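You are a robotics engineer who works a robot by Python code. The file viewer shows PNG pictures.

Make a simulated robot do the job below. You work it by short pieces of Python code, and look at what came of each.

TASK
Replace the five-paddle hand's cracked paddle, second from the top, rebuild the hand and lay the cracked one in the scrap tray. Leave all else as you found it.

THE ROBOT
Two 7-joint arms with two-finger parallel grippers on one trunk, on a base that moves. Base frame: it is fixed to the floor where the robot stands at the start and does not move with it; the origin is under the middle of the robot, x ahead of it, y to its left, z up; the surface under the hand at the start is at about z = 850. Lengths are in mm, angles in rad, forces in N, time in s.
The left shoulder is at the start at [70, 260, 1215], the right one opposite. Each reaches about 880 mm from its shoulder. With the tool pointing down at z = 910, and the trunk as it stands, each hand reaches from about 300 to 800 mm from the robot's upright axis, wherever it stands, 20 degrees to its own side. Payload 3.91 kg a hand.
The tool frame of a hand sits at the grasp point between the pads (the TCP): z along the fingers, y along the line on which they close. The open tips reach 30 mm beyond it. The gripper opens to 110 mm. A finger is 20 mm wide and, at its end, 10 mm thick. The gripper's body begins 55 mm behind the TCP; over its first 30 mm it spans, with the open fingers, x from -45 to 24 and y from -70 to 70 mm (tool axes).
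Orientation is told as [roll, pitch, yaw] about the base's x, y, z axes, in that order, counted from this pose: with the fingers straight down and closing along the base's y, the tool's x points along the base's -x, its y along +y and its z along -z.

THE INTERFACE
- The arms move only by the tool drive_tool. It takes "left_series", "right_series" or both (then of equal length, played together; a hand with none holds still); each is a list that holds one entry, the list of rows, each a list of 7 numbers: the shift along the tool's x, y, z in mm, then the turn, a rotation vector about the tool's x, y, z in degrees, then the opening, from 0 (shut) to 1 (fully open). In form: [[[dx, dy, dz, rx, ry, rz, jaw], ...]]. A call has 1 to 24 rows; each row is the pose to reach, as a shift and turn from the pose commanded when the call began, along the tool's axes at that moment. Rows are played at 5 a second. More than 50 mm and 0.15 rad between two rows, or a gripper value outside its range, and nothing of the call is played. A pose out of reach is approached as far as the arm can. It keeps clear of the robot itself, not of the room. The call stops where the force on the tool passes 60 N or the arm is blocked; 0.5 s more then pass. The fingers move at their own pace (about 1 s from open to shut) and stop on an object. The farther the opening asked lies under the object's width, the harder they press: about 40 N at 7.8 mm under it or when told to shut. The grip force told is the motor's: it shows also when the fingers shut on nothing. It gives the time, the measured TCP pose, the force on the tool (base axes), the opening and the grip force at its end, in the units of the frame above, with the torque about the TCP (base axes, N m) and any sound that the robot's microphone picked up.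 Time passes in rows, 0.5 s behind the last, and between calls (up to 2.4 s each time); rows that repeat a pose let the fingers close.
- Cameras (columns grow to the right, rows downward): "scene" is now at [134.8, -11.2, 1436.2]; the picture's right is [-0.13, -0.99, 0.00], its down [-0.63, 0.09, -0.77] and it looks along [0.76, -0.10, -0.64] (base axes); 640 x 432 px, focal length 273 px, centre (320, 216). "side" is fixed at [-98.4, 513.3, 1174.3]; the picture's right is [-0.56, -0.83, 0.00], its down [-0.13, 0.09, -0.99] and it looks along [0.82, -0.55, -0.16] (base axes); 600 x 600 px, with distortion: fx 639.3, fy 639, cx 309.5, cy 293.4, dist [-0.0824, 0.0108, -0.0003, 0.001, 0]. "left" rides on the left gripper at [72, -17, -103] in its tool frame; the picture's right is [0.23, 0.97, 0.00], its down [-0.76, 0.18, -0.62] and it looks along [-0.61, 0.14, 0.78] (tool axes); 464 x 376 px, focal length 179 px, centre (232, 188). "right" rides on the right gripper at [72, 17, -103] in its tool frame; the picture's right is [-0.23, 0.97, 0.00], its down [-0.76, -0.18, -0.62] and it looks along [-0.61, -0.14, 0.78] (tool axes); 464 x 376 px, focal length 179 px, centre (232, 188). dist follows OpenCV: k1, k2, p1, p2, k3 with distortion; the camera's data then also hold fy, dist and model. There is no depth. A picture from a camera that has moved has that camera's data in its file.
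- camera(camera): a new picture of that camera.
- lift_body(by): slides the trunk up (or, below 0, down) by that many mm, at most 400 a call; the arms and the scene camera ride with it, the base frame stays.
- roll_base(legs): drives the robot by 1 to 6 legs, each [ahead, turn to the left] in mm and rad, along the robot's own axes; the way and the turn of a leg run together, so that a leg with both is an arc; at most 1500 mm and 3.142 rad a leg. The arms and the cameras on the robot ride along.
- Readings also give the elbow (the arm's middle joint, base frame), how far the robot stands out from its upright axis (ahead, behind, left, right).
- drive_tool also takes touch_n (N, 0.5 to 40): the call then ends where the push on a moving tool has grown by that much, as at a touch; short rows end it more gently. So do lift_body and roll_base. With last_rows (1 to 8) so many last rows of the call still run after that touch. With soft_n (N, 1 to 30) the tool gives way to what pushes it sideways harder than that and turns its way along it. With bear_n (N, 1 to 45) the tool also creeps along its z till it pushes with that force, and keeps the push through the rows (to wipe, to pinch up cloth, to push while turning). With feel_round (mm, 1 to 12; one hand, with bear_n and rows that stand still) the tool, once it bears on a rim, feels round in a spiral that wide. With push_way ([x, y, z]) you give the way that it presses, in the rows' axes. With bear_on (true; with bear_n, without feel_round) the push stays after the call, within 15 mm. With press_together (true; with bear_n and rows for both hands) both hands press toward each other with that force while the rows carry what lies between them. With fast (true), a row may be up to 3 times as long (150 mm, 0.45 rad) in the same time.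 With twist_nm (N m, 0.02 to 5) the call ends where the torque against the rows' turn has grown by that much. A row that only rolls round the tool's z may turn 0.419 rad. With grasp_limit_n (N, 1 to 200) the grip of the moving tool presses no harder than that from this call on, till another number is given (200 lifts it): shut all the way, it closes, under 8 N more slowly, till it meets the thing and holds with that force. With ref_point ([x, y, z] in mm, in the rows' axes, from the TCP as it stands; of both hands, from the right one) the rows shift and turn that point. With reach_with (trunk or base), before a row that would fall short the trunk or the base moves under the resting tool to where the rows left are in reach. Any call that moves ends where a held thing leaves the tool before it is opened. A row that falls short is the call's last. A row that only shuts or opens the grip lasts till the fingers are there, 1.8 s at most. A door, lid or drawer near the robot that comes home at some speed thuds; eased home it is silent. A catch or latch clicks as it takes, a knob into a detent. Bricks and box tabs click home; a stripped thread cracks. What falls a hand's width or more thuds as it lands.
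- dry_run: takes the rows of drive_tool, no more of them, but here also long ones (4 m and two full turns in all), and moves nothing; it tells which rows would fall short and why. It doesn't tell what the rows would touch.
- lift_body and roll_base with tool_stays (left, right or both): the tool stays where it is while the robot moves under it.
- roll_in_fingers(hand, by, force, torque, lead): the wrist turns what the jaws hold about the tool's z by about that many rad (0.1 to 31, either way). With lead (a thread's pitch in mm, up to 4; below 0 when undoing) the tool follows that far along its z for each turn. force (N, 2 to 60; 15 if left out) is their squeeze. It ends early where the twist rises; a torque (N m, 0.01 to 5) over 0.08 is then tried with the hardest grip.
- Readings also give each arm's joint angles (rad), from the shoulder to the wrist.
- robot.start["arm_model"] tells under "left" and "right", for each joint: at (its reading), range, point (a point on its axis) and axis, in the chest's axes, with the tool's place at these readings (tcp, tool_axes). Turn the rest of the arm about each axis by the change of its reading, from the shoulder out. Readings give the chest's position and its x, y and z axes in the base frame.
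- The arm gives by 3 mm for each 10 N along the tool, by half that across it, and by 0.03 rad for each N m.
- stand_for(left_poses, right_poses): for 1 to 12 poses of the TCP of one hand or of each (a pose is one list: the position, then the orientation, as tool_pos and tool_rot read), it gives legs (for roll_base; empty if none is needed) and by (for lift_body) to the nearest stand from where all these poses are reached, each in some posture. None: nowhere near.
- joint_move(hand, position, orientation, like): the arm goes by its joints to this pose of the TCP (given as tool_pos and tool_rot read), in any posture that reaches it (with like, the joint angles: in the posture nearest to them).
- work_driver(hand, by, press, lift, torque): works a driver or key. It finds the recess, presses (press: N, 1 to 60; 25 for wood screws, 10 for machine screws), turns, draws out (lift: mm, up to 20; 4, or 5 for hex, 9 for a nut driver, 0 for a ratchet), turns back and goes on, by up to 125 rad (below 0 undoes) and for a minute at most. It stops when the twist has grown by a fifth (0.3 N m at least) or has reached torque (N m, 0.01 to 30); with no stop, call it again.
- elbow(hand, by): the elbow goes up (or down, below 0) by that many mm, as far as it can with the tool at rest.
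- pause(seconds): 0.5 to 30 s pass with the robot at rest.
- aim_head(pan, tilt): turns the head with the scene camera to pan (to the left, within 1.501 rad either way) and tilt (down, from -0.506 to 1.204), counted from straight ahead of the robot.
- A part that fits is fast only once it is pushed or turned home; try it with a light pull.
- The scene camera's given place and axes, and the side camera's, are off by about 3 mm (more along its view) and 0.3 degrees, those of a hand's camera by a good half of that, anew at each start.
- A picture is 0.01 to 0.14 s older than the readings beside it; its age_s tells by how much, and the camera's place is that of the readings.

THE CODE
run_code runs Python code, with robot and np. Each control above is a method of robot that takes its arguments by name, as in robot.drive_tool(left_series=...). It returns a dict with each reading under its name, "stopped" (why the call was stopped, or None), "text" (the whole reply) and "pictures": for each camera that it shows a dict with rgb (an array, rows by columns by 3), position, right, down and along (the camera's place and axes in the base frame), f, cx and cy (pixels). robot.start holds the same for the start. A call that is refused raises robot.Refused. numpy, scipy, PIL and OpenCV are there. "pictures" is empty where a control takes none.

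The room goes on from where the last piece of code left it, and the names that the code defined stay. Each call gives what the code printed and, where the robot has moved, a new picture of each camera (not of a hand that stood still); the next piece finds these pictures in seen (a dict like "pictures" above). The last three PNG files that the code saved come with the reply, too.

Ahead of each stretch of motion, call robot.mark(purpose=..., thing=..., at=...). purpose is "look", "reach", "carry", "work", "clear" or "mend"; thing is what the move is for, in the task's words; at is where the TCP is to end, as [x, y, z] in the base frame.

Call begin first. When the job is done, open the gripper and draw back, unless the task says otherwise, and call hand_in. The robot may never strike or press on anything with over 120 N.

Request:
begin()

```text
The code runs in /workdir/runs/start0.
t: 0.0
left_tool_pos: [508.1, 349.5, 1146.7]
left_tool_rot: [0.0, 0.001, 0.001]
left_wrist_force: [0.3, -0.8, 0.1]
left_ft_torque: [0.01, -0.02, -0.02]
left_grip_width: 110.0
left_grasp_force: 0.1
left_joint angles: [2.316, 0.707, -2.115, 1.749, -1.459, 0.532, 2.489]
left_elbow: [304.8, 486.2, 1411.4]
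right_tool_pos: [456.1, -22.4, 1172.4]
right_tool_rot: [0.0, 0.001, -0.001]
right_wrist_force: [-0.1, -0.3, 0.7]
right_ft_torque: [0.0, -0.01, 0.01]
right_grip_width: 109.9
right_grasp_force: 0.0
right_joint angles: [2.34, 0.051, -1.901, 1.73, -1.152, 0.714, -3.011]
right_elbow: [350.3, -248.1, 1470.7]
trunk travel left (down, up): [-725.0, 215.0]
robot x, y, heading: [-0.2, -0.9, 0.003]
stands out: [562.0, 284.0, 568.0, 327.0]
chest position: [0.5, 1.1, 1214.8]
chest axes: [[1.0, 0.0, -0.0002], [0.0, 1.0, -0.0002], [0.0002, 0.0002, 1.0]]
head pan, tilt: [-0.134, 0.691]
at 0 s; pictures: scene, right, left, side
```

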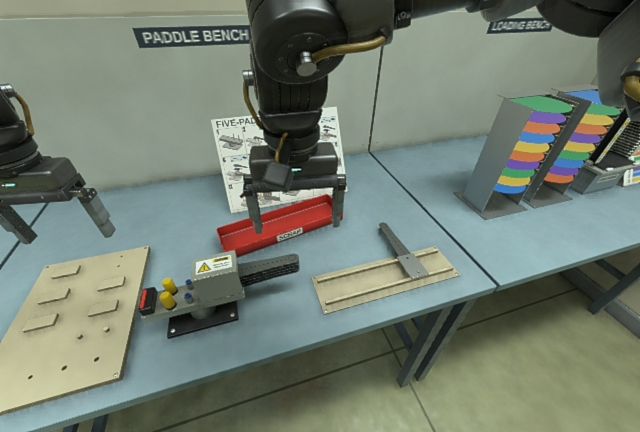

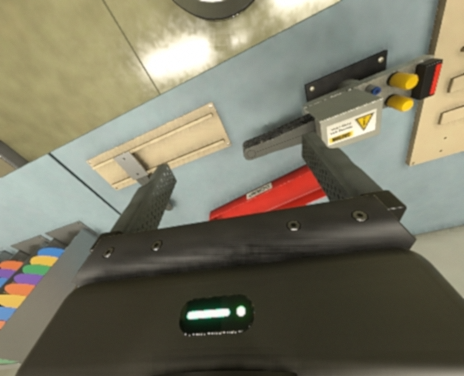

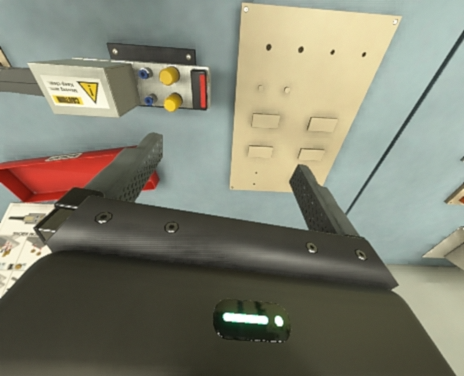

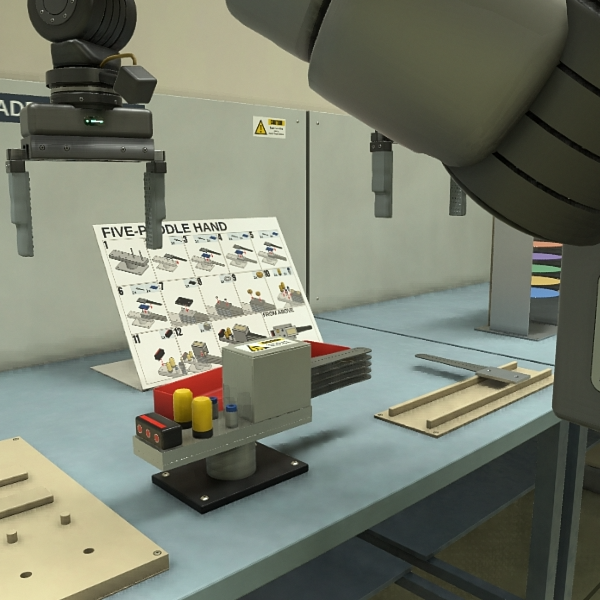

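```python
from PIL import Image
import cv2, json
print(robot.start.keys())
P=robot.start['pictures']
for k,v in P.items():
    print(k,{a:(b if a!='rgb' else b.shape) for a,b in v.items()})
def crop(img,box,s,name):
    im=Image.fromarray(img).crop(box); im=im.resize((int(im.width*s),int(im.height*s)),Image.LANCZOS); im.save(name); 
crop(P['side']['rgb'],(85,205,335,395),5,'a.png')
crop(P['side']['rgb'],(120,320,390,520),5,'b.png')
crop(P['scene']['rgb'],(120,190,480,350),4,'c.png')
print(robot.start['arm_model'])
```

```text
dict_keys(['stopped', 'text', 't', 'left_tool_pos', 'left_tool_rot', 'left_wrist_force', 'left_ft_torque', 'left_grip_width', 'left_grasp_force', 'left_joint angles', 'left_elbow', 'right_tool_pos', 'right_tool_rot', 'right_wrist_force', 'right_ft_torque', 'right_grip_width', 'right_grasp_force', 'right_joint angles', 'right_elbow', 'trunk travel left (down, up)', 'robot x, y, heading', 'stands out', 'chest position', 'chest axes', 'head pan, tilt', 'pictures', 'arm_model'])
scene {'position': array([ 134.8,  -11.2, 1436.2]), 'right': array([-1.338e-01, -9.910e-01,  2.000e-04]), 'down': array([-0.6318,  0.0851, -0.7705]), 'along': array([ 0.7635, -0.1032, -0.6375]), 'f': 272.9, 'cx': 320.0, 'cy': 216.0, 'age_s': 0.1, 'rgb': (432, 640, 3)}
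right {'position': array([ 384.9,   -4.7, 1275.8]), 'right': array([2.266e-01, 9.740e-01, 3.000e-04]), 'down': array([ 0.7619, -0.1775,  0.6229]), 'along': array([ 0.6068, -0.141 , -0.7823]), 'f': 179.3, 'cx': 232.0, 'cy': 188.0, 'age_s': 0.085, 'rgb': (376, 464, 3)}
left {'position': array([ 436.4,  332.4, 1248.7]), 'right': array([-2.261e-01,  9.742e-01, -7.000e-04]), 'down': array([0.7616, 0.1772, 0.6235]), 'along': array([ 0.6074,  0.1404, -0.7819]), 'f': 179.3, 'cx': 232.0, 'cy': 188.0, 'age_s': 0.075, 'rgb': (376, 464, 3)}
side {'position': array([ -98.4,  513.3, 1174.3]), 'right': array([-0.5605, -0.8281,  0.    ]), 'down': array([-0.1336,  0.0904, -0.9869]), 'along': array([ 0.8173, -0.5532, -0.1613]), 'f': 639.3, 'cx': 309.5, 'cy': 293.4, 'fy': 639.0, 'dist': array([-0.0824,  0.0108, -0.0003,  0.001 ,  0.    ]), 'model': 'radial', 'age_s': 0.1, 'rgb': (600, 600, 3)}
{'left': {'at': [2.3164, 0.70703, -2.11534, 1.74969, -1.45997, 0.53163, 2.48884], 'range': [[-1.15192, 2.96706], [-0.40143, 2.56563], [-2.56563, 2.56563], [0.03491, 2.51327], [-1.46608, 1.46608], [-2.00713, 2.00713], [-3.00197, 3.00197]], 'point': [[69.8, 187.6, 0.1], [69.8, 260.0, 0.1], [133.2, 333.7, 58.7], [304.7, 485.6, 195.3], [476.3, 326.5, 188.9], [507.6, 350.4, 122.1], [507.6, 350.4, 67.1]], 'axis': [[0.0, -1.0, -0.0002], [-0.6786, -0.0001, 0.7345], [-0.5584, -0.6495, -0.516], [0.3333, 0.394, -0.8566], [-0.6847, -0.5235, -0.5072], [-0.6074, 0.7944, 0.0], [-0.0002, -0.0001, 1.0]], 'slides': [False, False, False, False, False, False, False], 'tcp': [507.6, 350.4, -67.9], 'tool_axes': [[-1.0, 0.0, -0.0002], [0.0, 1.0, 0.0001], [0.0002, 0.0001, -1.0]]}, 'right': {'at': [2.34136, 0.05027, -1.90136, 1.7291, -1.15227, 0.71471, -3.00999], 'range': [[-1.15192, 2.96706], [-0.40143, 2.56563], [-2.56563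, 2.56563], [0.03491, 2.51327], [-1.46608, 1.46608], [-2.00713, 2.00713], [-3.00197, 3.00197]], 'point': [[69.8, -188.0, 0.1], [69.8, -260.3, 0.0], [151.1, -266.1, 79.0], [349.0, -250.1, 257.1], [405.6, -28.7, 206.3], [456.0, -22.0, 147.8], [456.0, -22.0, 92.8]], 'axis': [[0.0, -1.0, -0.0002], [0.6967, 0.0001, -0.7174], [0.7165, -0.0504, 0.6958], [-0.6472, 0.324, 0.69], [0.7486, 0.0991, 0.6556], [-0.1314, 0.9913, 0.0002], [0.0003, 0.0003, -1.0]], 'slides': [False, False, False, False, False, False, False], 'tcp': [456.1, -22.0, -42.2], 'tool_axes': [[-1.0, -0.0001, -0.0003], [-0.0001, 1.0, 0.0003], [0.0003, 0.0003, -1.0]]}}
at 0 s; pictures: a.png, b.png, c.png
```

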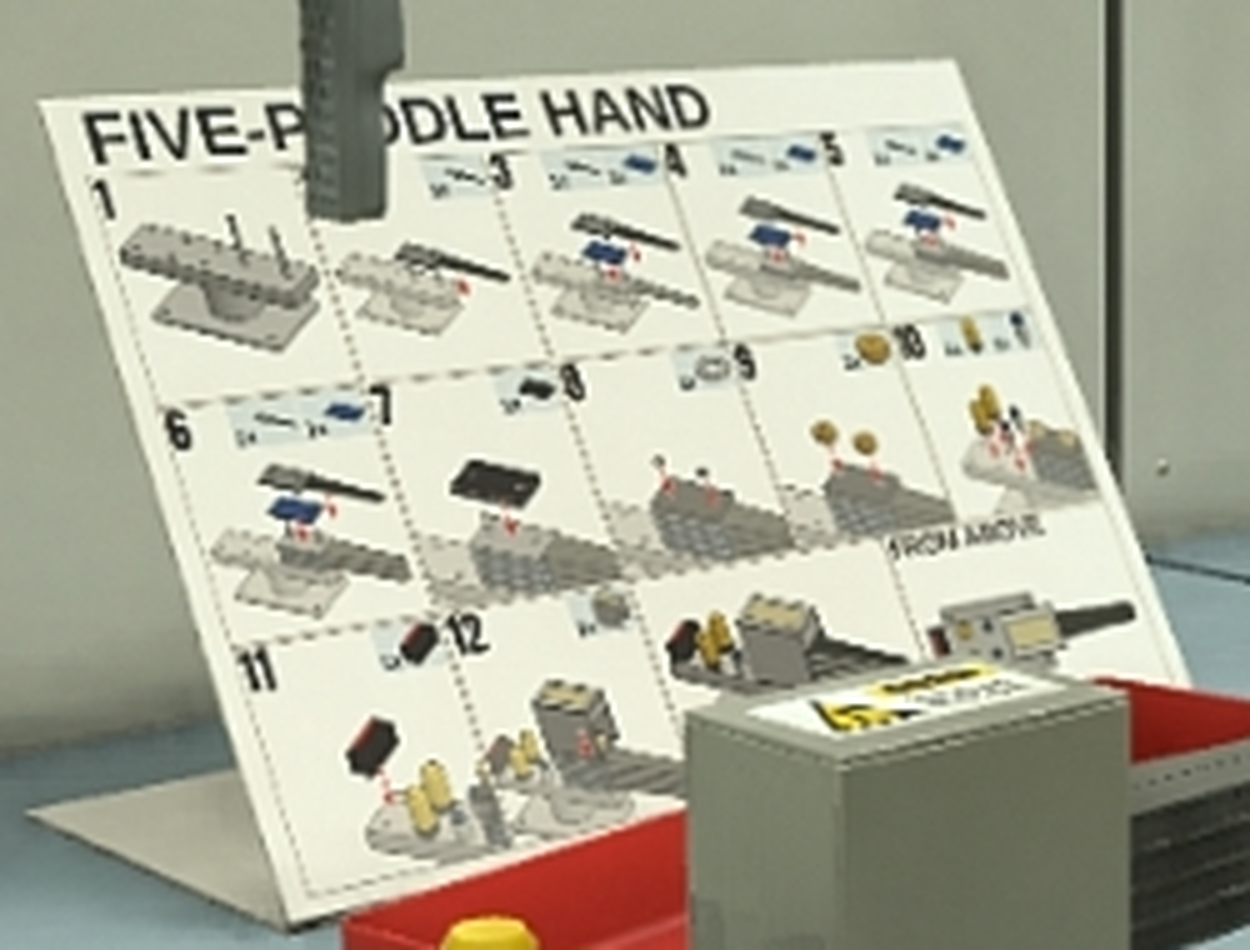

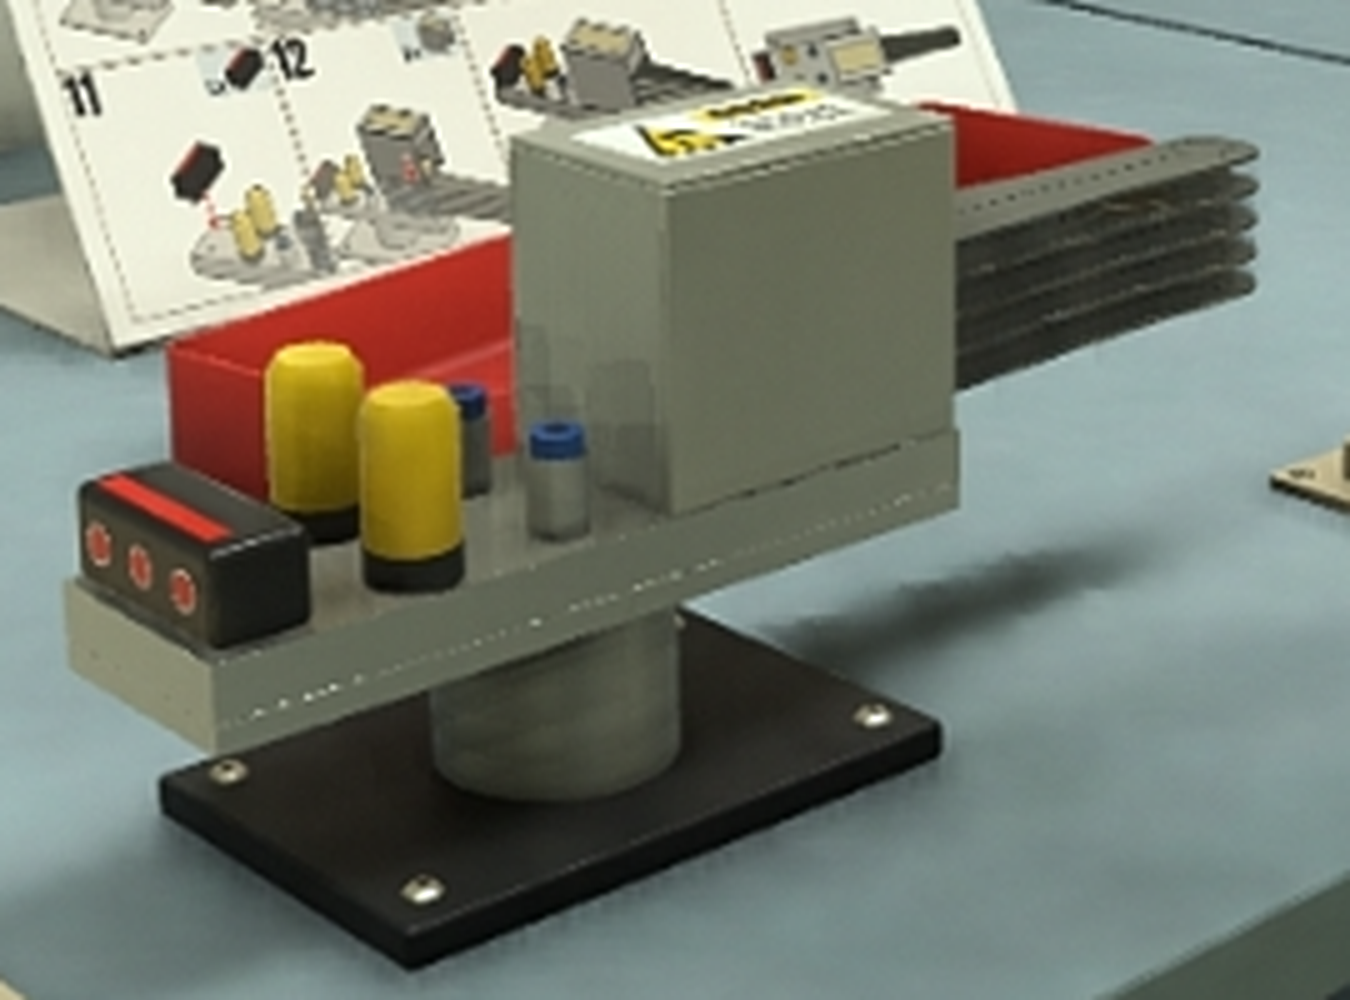

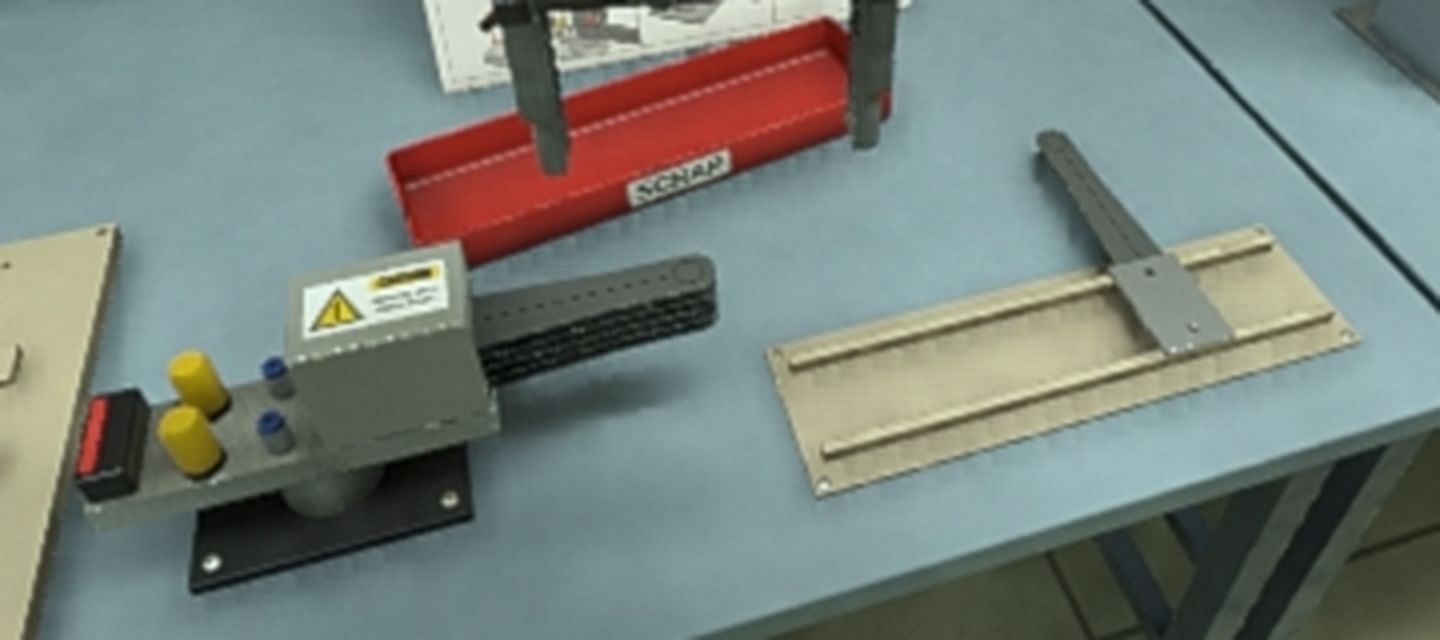

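```python
def grab(cam,n=1):
    ims=[];
    for i in range(n):
        r=robot.camera(camera=cam); p=r['pictures'][cam]; ims.append(p['rgb'].astype(np.float32))
    p=dict(p); p['rgb']=np.clip(np.mean(ims,0),0,255).astype(np.uint8); p['t']=r.get('t')
    return p
S0={c:grab(c,4) for c in ['side','scene','left','right']}
print([S0[c]['t'] for c in S0])
# rectify sheet
src=np.float32([[85+38/5,205+100/5],[85+957/5,205+58/5],[85+1260/5,205+835/5],[85+290/5,205+922/5]])
dst=np.float32([[0,0],[1500,0],[1500,1100],[0,1100]])
H=cv2.getPerspectiveTransform(src,dst)
Image.fromarray(cv2.warpPerspective(S0['side']['rgb'],H,(1500,1100),flags=cv2.INTER_LANCZOS4)).save('a.png')
crop(S0['left']['rgb'],(0,0,420,210),3.5,'b.png')
crop(S0['scene']['rgb'],(0,230,260,420),5,'c.png')
```

```text
[None, None, None, None]
at 0 s; pictures: a.png, b.png, c.png
```

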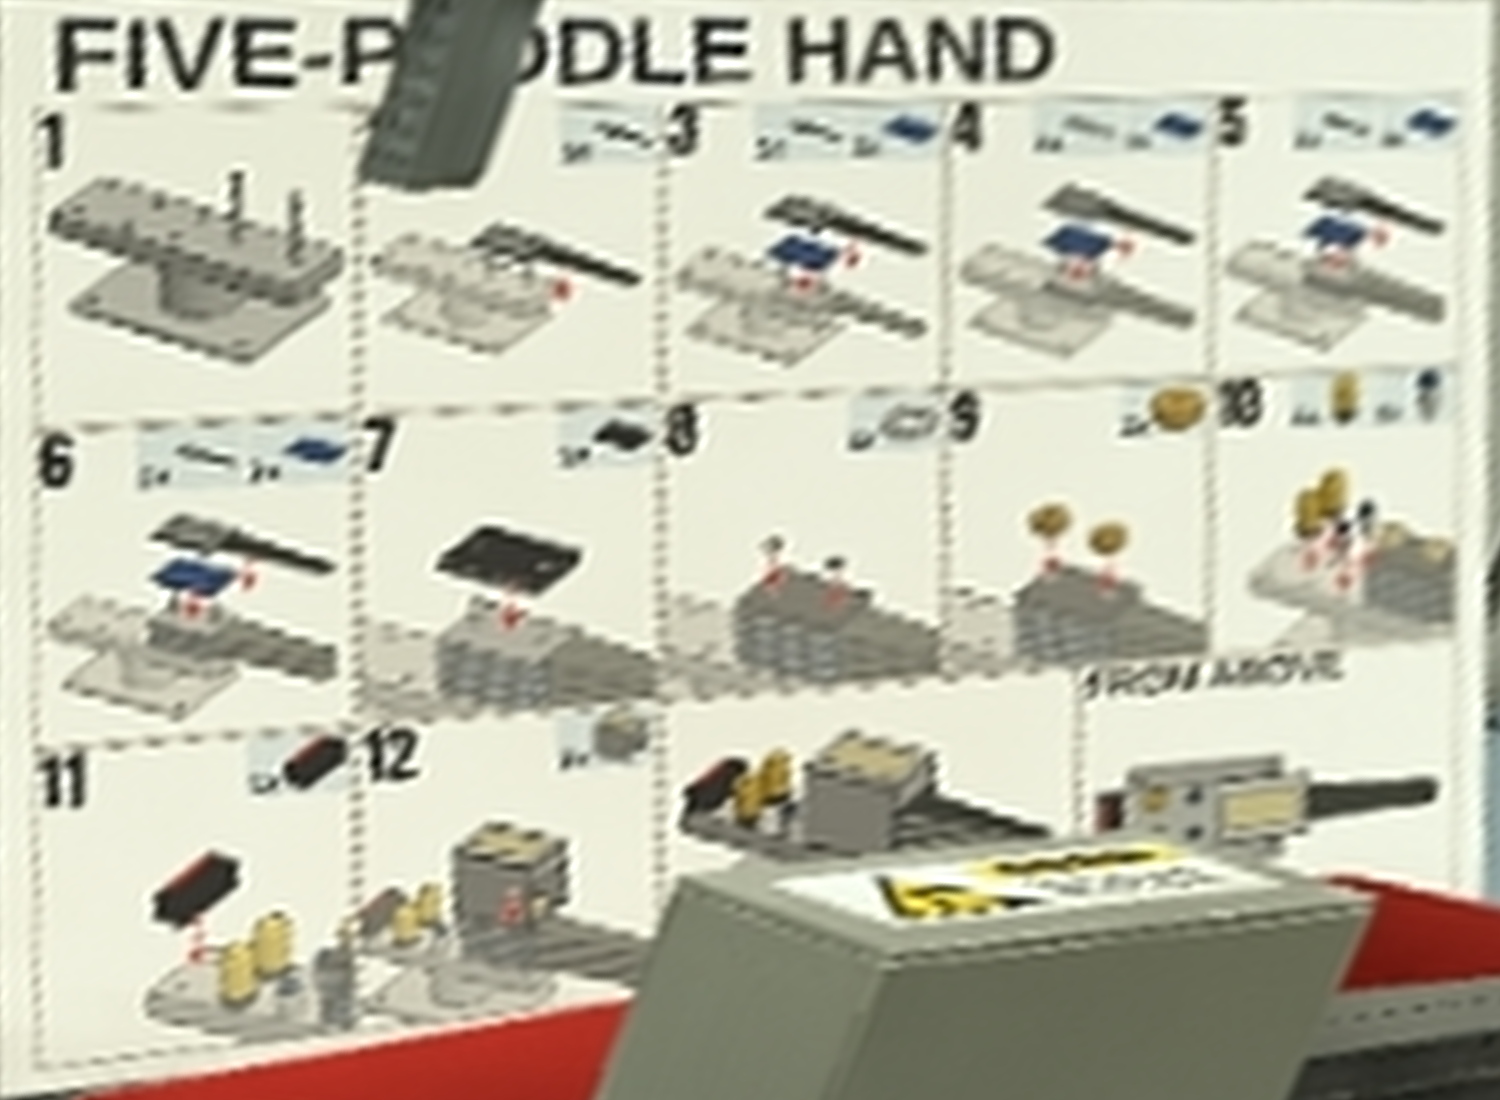

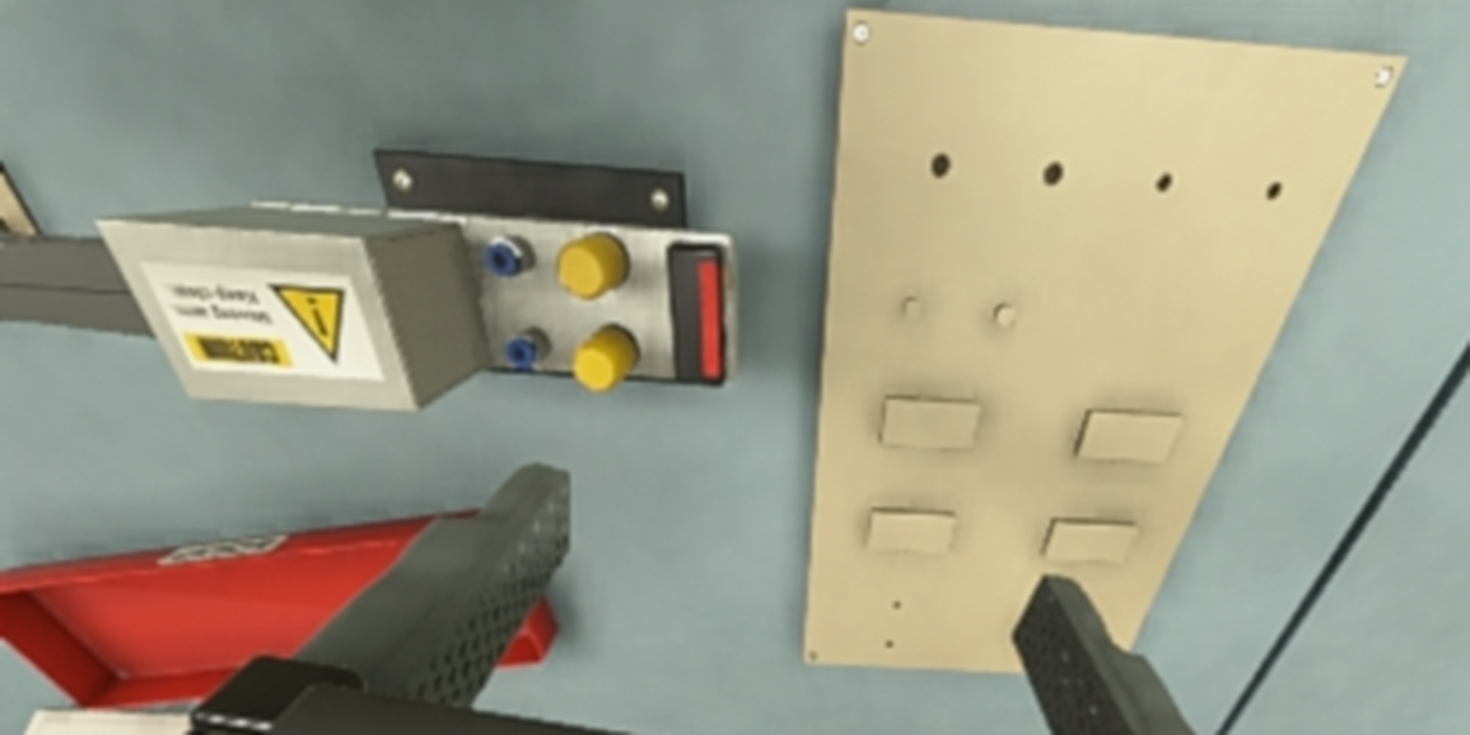

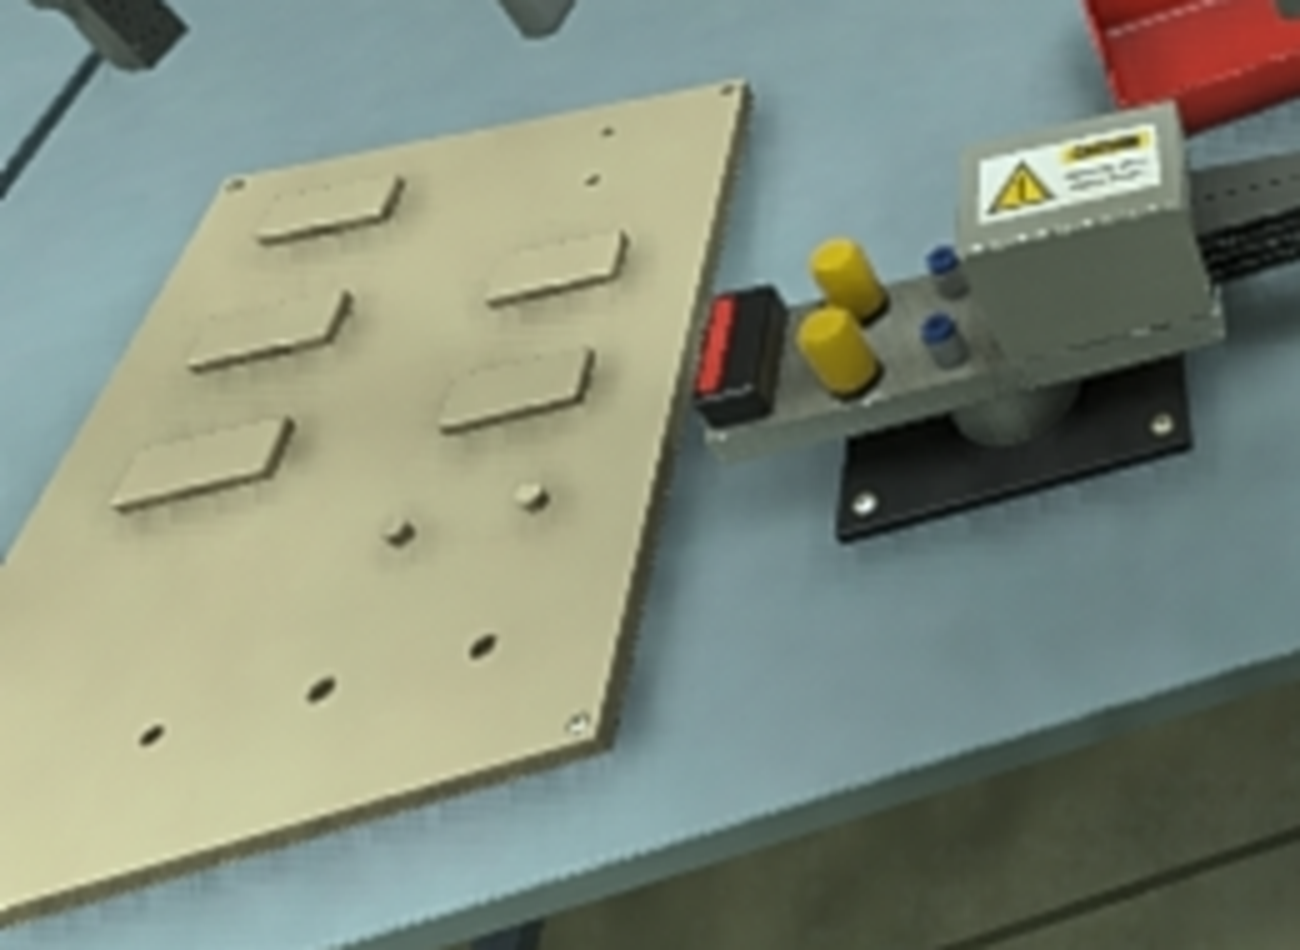

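```python
from scipy.optimize import least_squares
from scipy.spatial.transform import Rotation as Rot
np.set_printoptions(precision=1,suppress=True,linewidth=160)
def camR(c):
    R=np.array([c['right'],c['down'],c['along']],float); U,_,V=np.linalg.svd(R); return U@V
def proj(c,X):
    X=np.atleast_2d(np.array(X,float)); q=(X-c['position'])@camR(c).T
    x=q[:,0]/q[:,2]; y=q[:,1]/q[:,2]
    if 'dist' in c:
        k1,k2,p1,p2,k3=c['dist']; r2=x*x+y*y; d=1+k1*r2+k2*r2**2+k3*r2**3
        x,y=x*d+2*p1*x*y+p2*(r2+2*x*x), y*d+p1*(r2+2*y*y)+2*p2*x*y
    return np.stack([c['f']*x+c['cx'],c.get('fy',c['f'])*y+c['cy']],1).squeeze()
def ray(c,uv):
    if 'dist' in c:
        K=np.array([[c['f'],0,c['cx']],[0,c['fy'],c['cy']],[0,0,1.]])
        x,y=cv2.undistortPoints(np.array([[uv]],float),K,np.array(c['dist'],float))[0,0]
    else: x=(uv[0]-c['cx'])/c['f']; y=(uv[1]-c['cy'])/c['f']
    d=np.array([x,y,1.])@camR(c); return d/np.linalg.norm(d)
def onz(c,uv,z):
    d=ray(c,uv); return c['position']+d*(z-c['position'][2])/d[2]
def tri(*obs):
    A=np.zeros((3,3)); b=np.zeros(3)
    for c,uv in obs:
        d=ray(c,uv); M=np.eye(3)-np.outer(d,d); A+=M; b+=M@c['position']
    X=np.linalg.solve(A,b)
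    X=least_squares(lambda X:np.concatenate([proj(c,X)-uv for c,uv in obs]),X).x
    return X,np.concatenate([proj(c,X)-uv for c,uv in obs])
# crop-coordinates -> pixel (pixel centre convention: index+0.5?)
def cc(box,s): return lambda u,v:(box[0]+u/s,box[1]+v/s)
sd=cc((120,320),5); sc=cc((120,190),4); lf=cc((0,0),3.5); sc2=cc((0,230),5)
Sd,Sc,Lf,Rt=S0['side'],S0['scene'],S0['left'],S0['right']
feat={
'screw near-left':[(Sd,sd(423,888)),(Sc,sc(212,563)),(Lf,lf(659,199))],
'screw near-right':[(Sd,sd(872,714)),(Sc,sc(450,498)),(Lf,lf(402,180))],
'cover top near-left':[(Sd,sd(665,185)),(Sc,sc(292,360)),(Lf,lf(362,237))],
'cover top near-right':[(Sd,sd(953,118)),(Sc,sc(470,323)),(Lf,lf(97,221))],
'cover top far-left':[(Sd,sd(512,140)),(Sc,sc(288,278)),(Lf,lf(417,409))],
'cover top far-right':[(Sc,sc(460,241)),(Lf,lf(190,398))],
'blue near':[(Sd,sd(557,428)),(Sc,sc(270,420)),(Lf,lf(501,259))],
'blue far':[(Sd,sd(463,389)),(Sc,sc(273,365)),(Lf,lf(520,353))],
'cover bottom near-left':[(Sd,sd(670,515)),(Lf,lf(461,222))],
'paddle tip':[(Sd,sd(1225,150)),(Sc,sc(692,270))],
}
for k,o in feat.items(): print(k,*tri(*o))
crop(S0['right']['rgb'],(70,30,464,230),3.5,'a.png')
crop(S0['side']['rgb'],(360,335,570,450),7,'b.png')
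crop(S0['scene']['rgb'],(300,210,470,320),8,'c.png')
```

```text
screw near-left [469.3 261.6 861.3] [-1.2 -0.9  2.1  2.4  0.1 -0.1]
screw near-right [490.6 137.7 861.4] [-1.3 -0.9  1.9  2.6 -0.1  0.1]
cover top near-left [491.8 188.9 995.8] [-0.9 -0.8  0.9  3.  -0.6  0.7]
cover top near-right [506.2 104.5 995.8] [-1.4 -0.4  1.3  1.8 -0.4  0.1]
cover top far-left [545.9 199.4 996.6] [-1.4 -1.4  2.2  2.7  0.  -0.1]
cover top far-right [ 560.8  117.2 1000.8] [-0.3  1.5 -0.4  0.9]
blue near [497.4 214.1 944. ] [-1.4 -0.9  1.7  2.4 -0.4  0. ]
blue far [532.5 219.8 944.2] [-1.5 -1.   1.9  2.5 -0.4 -0.1]
cover bottom near-left [491.9 188.5 919.2] [-0.5  0.2 -0.6 -0.2]
paddle tip [550.1 -11.9 963.6] [-2.1 -1.5  2.8  3.4]
at 0 s; pictures: a.png, b.png, c.png
```

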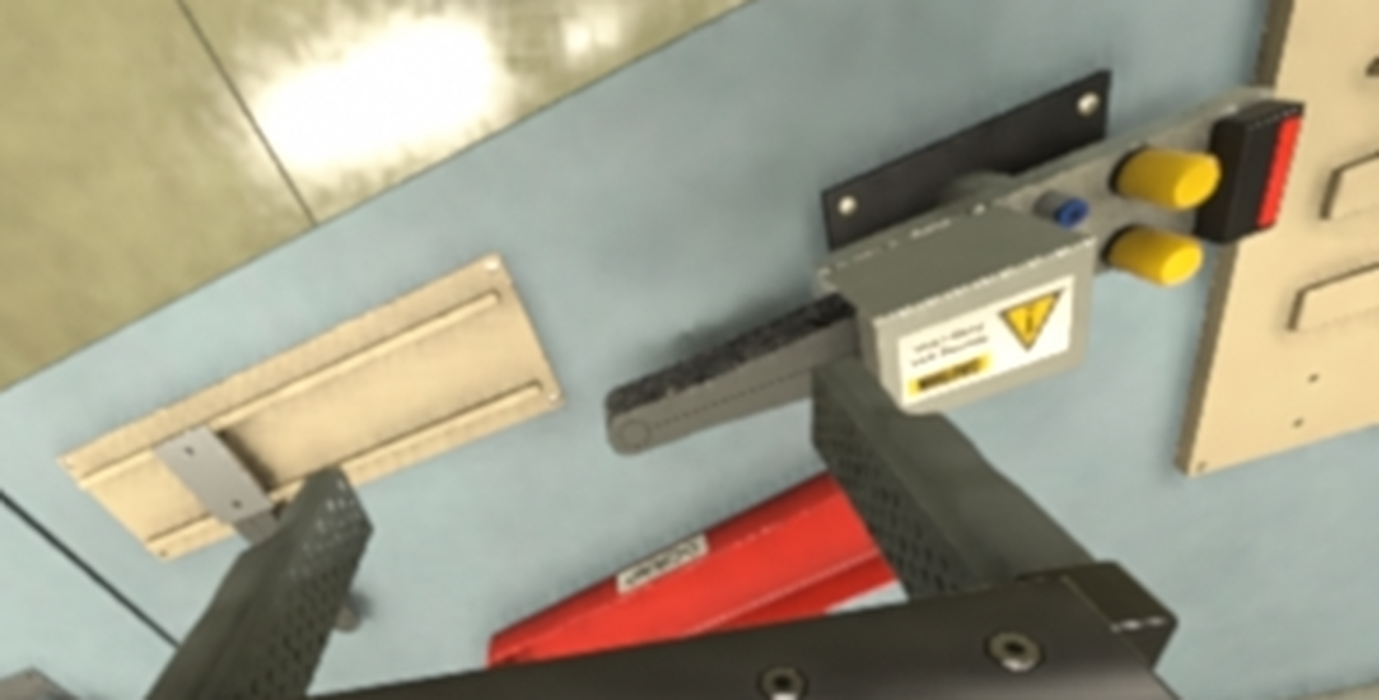

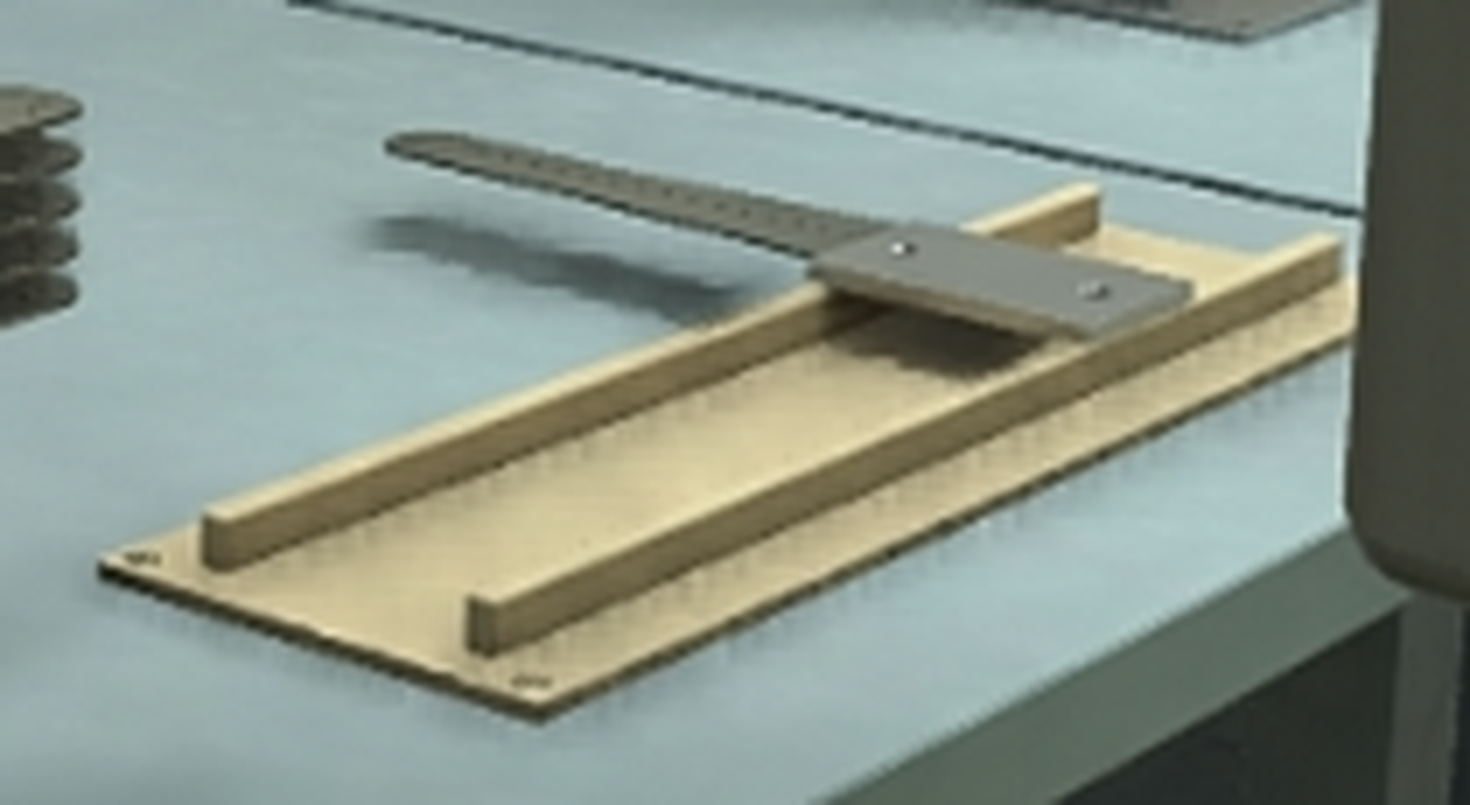

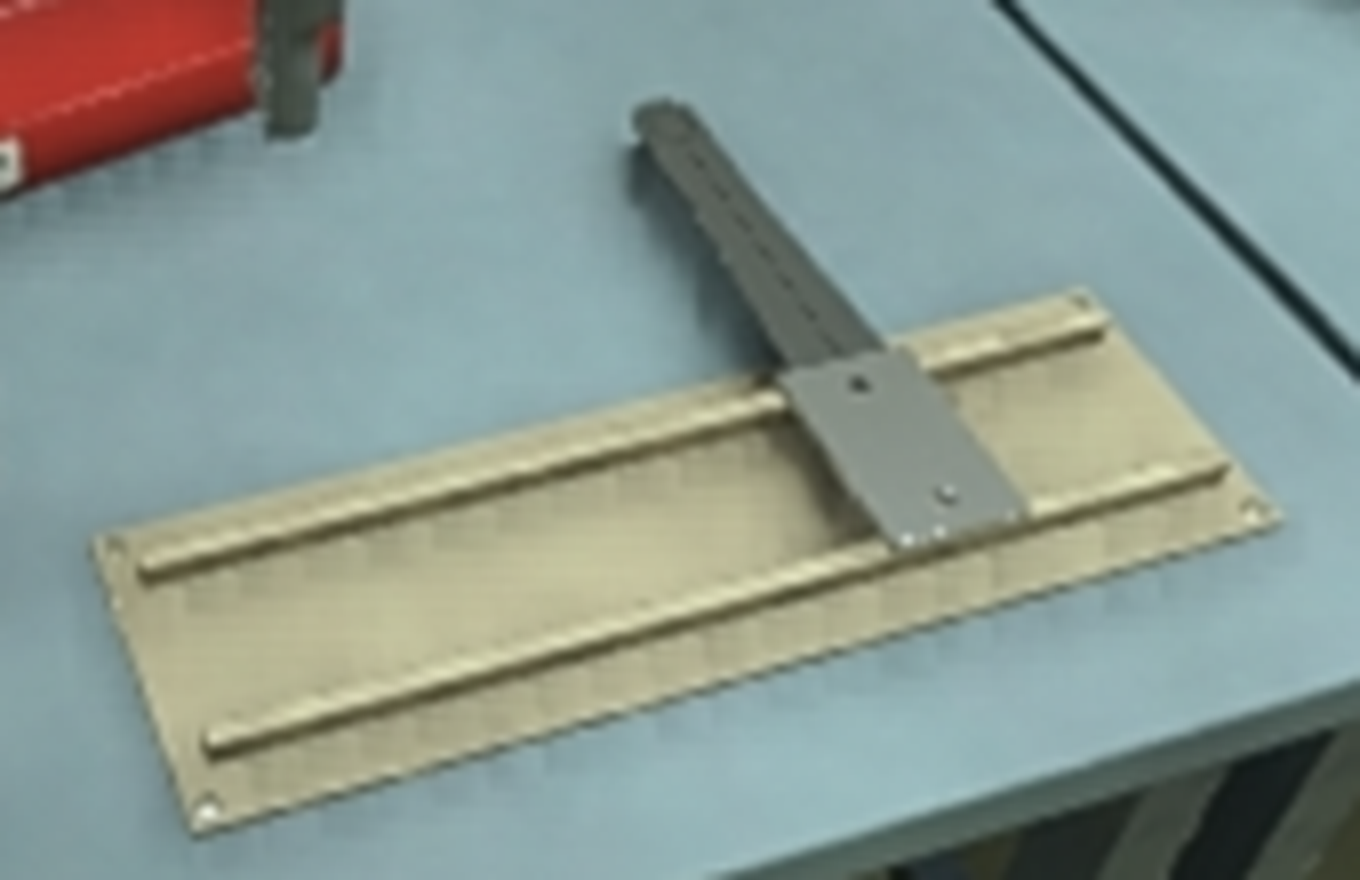

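```python
crop(S0['side']['rgb'],(0,420,200,600),7,'a.png')
crop(S0['right']['rgb'],(380,0,464,180),7,'b.png')
crop(S0['side']['rgb'],(290,330,390,410),14,'c.png')
```

```text
at 0 s; pictures: a.png, b.png, c.png
```

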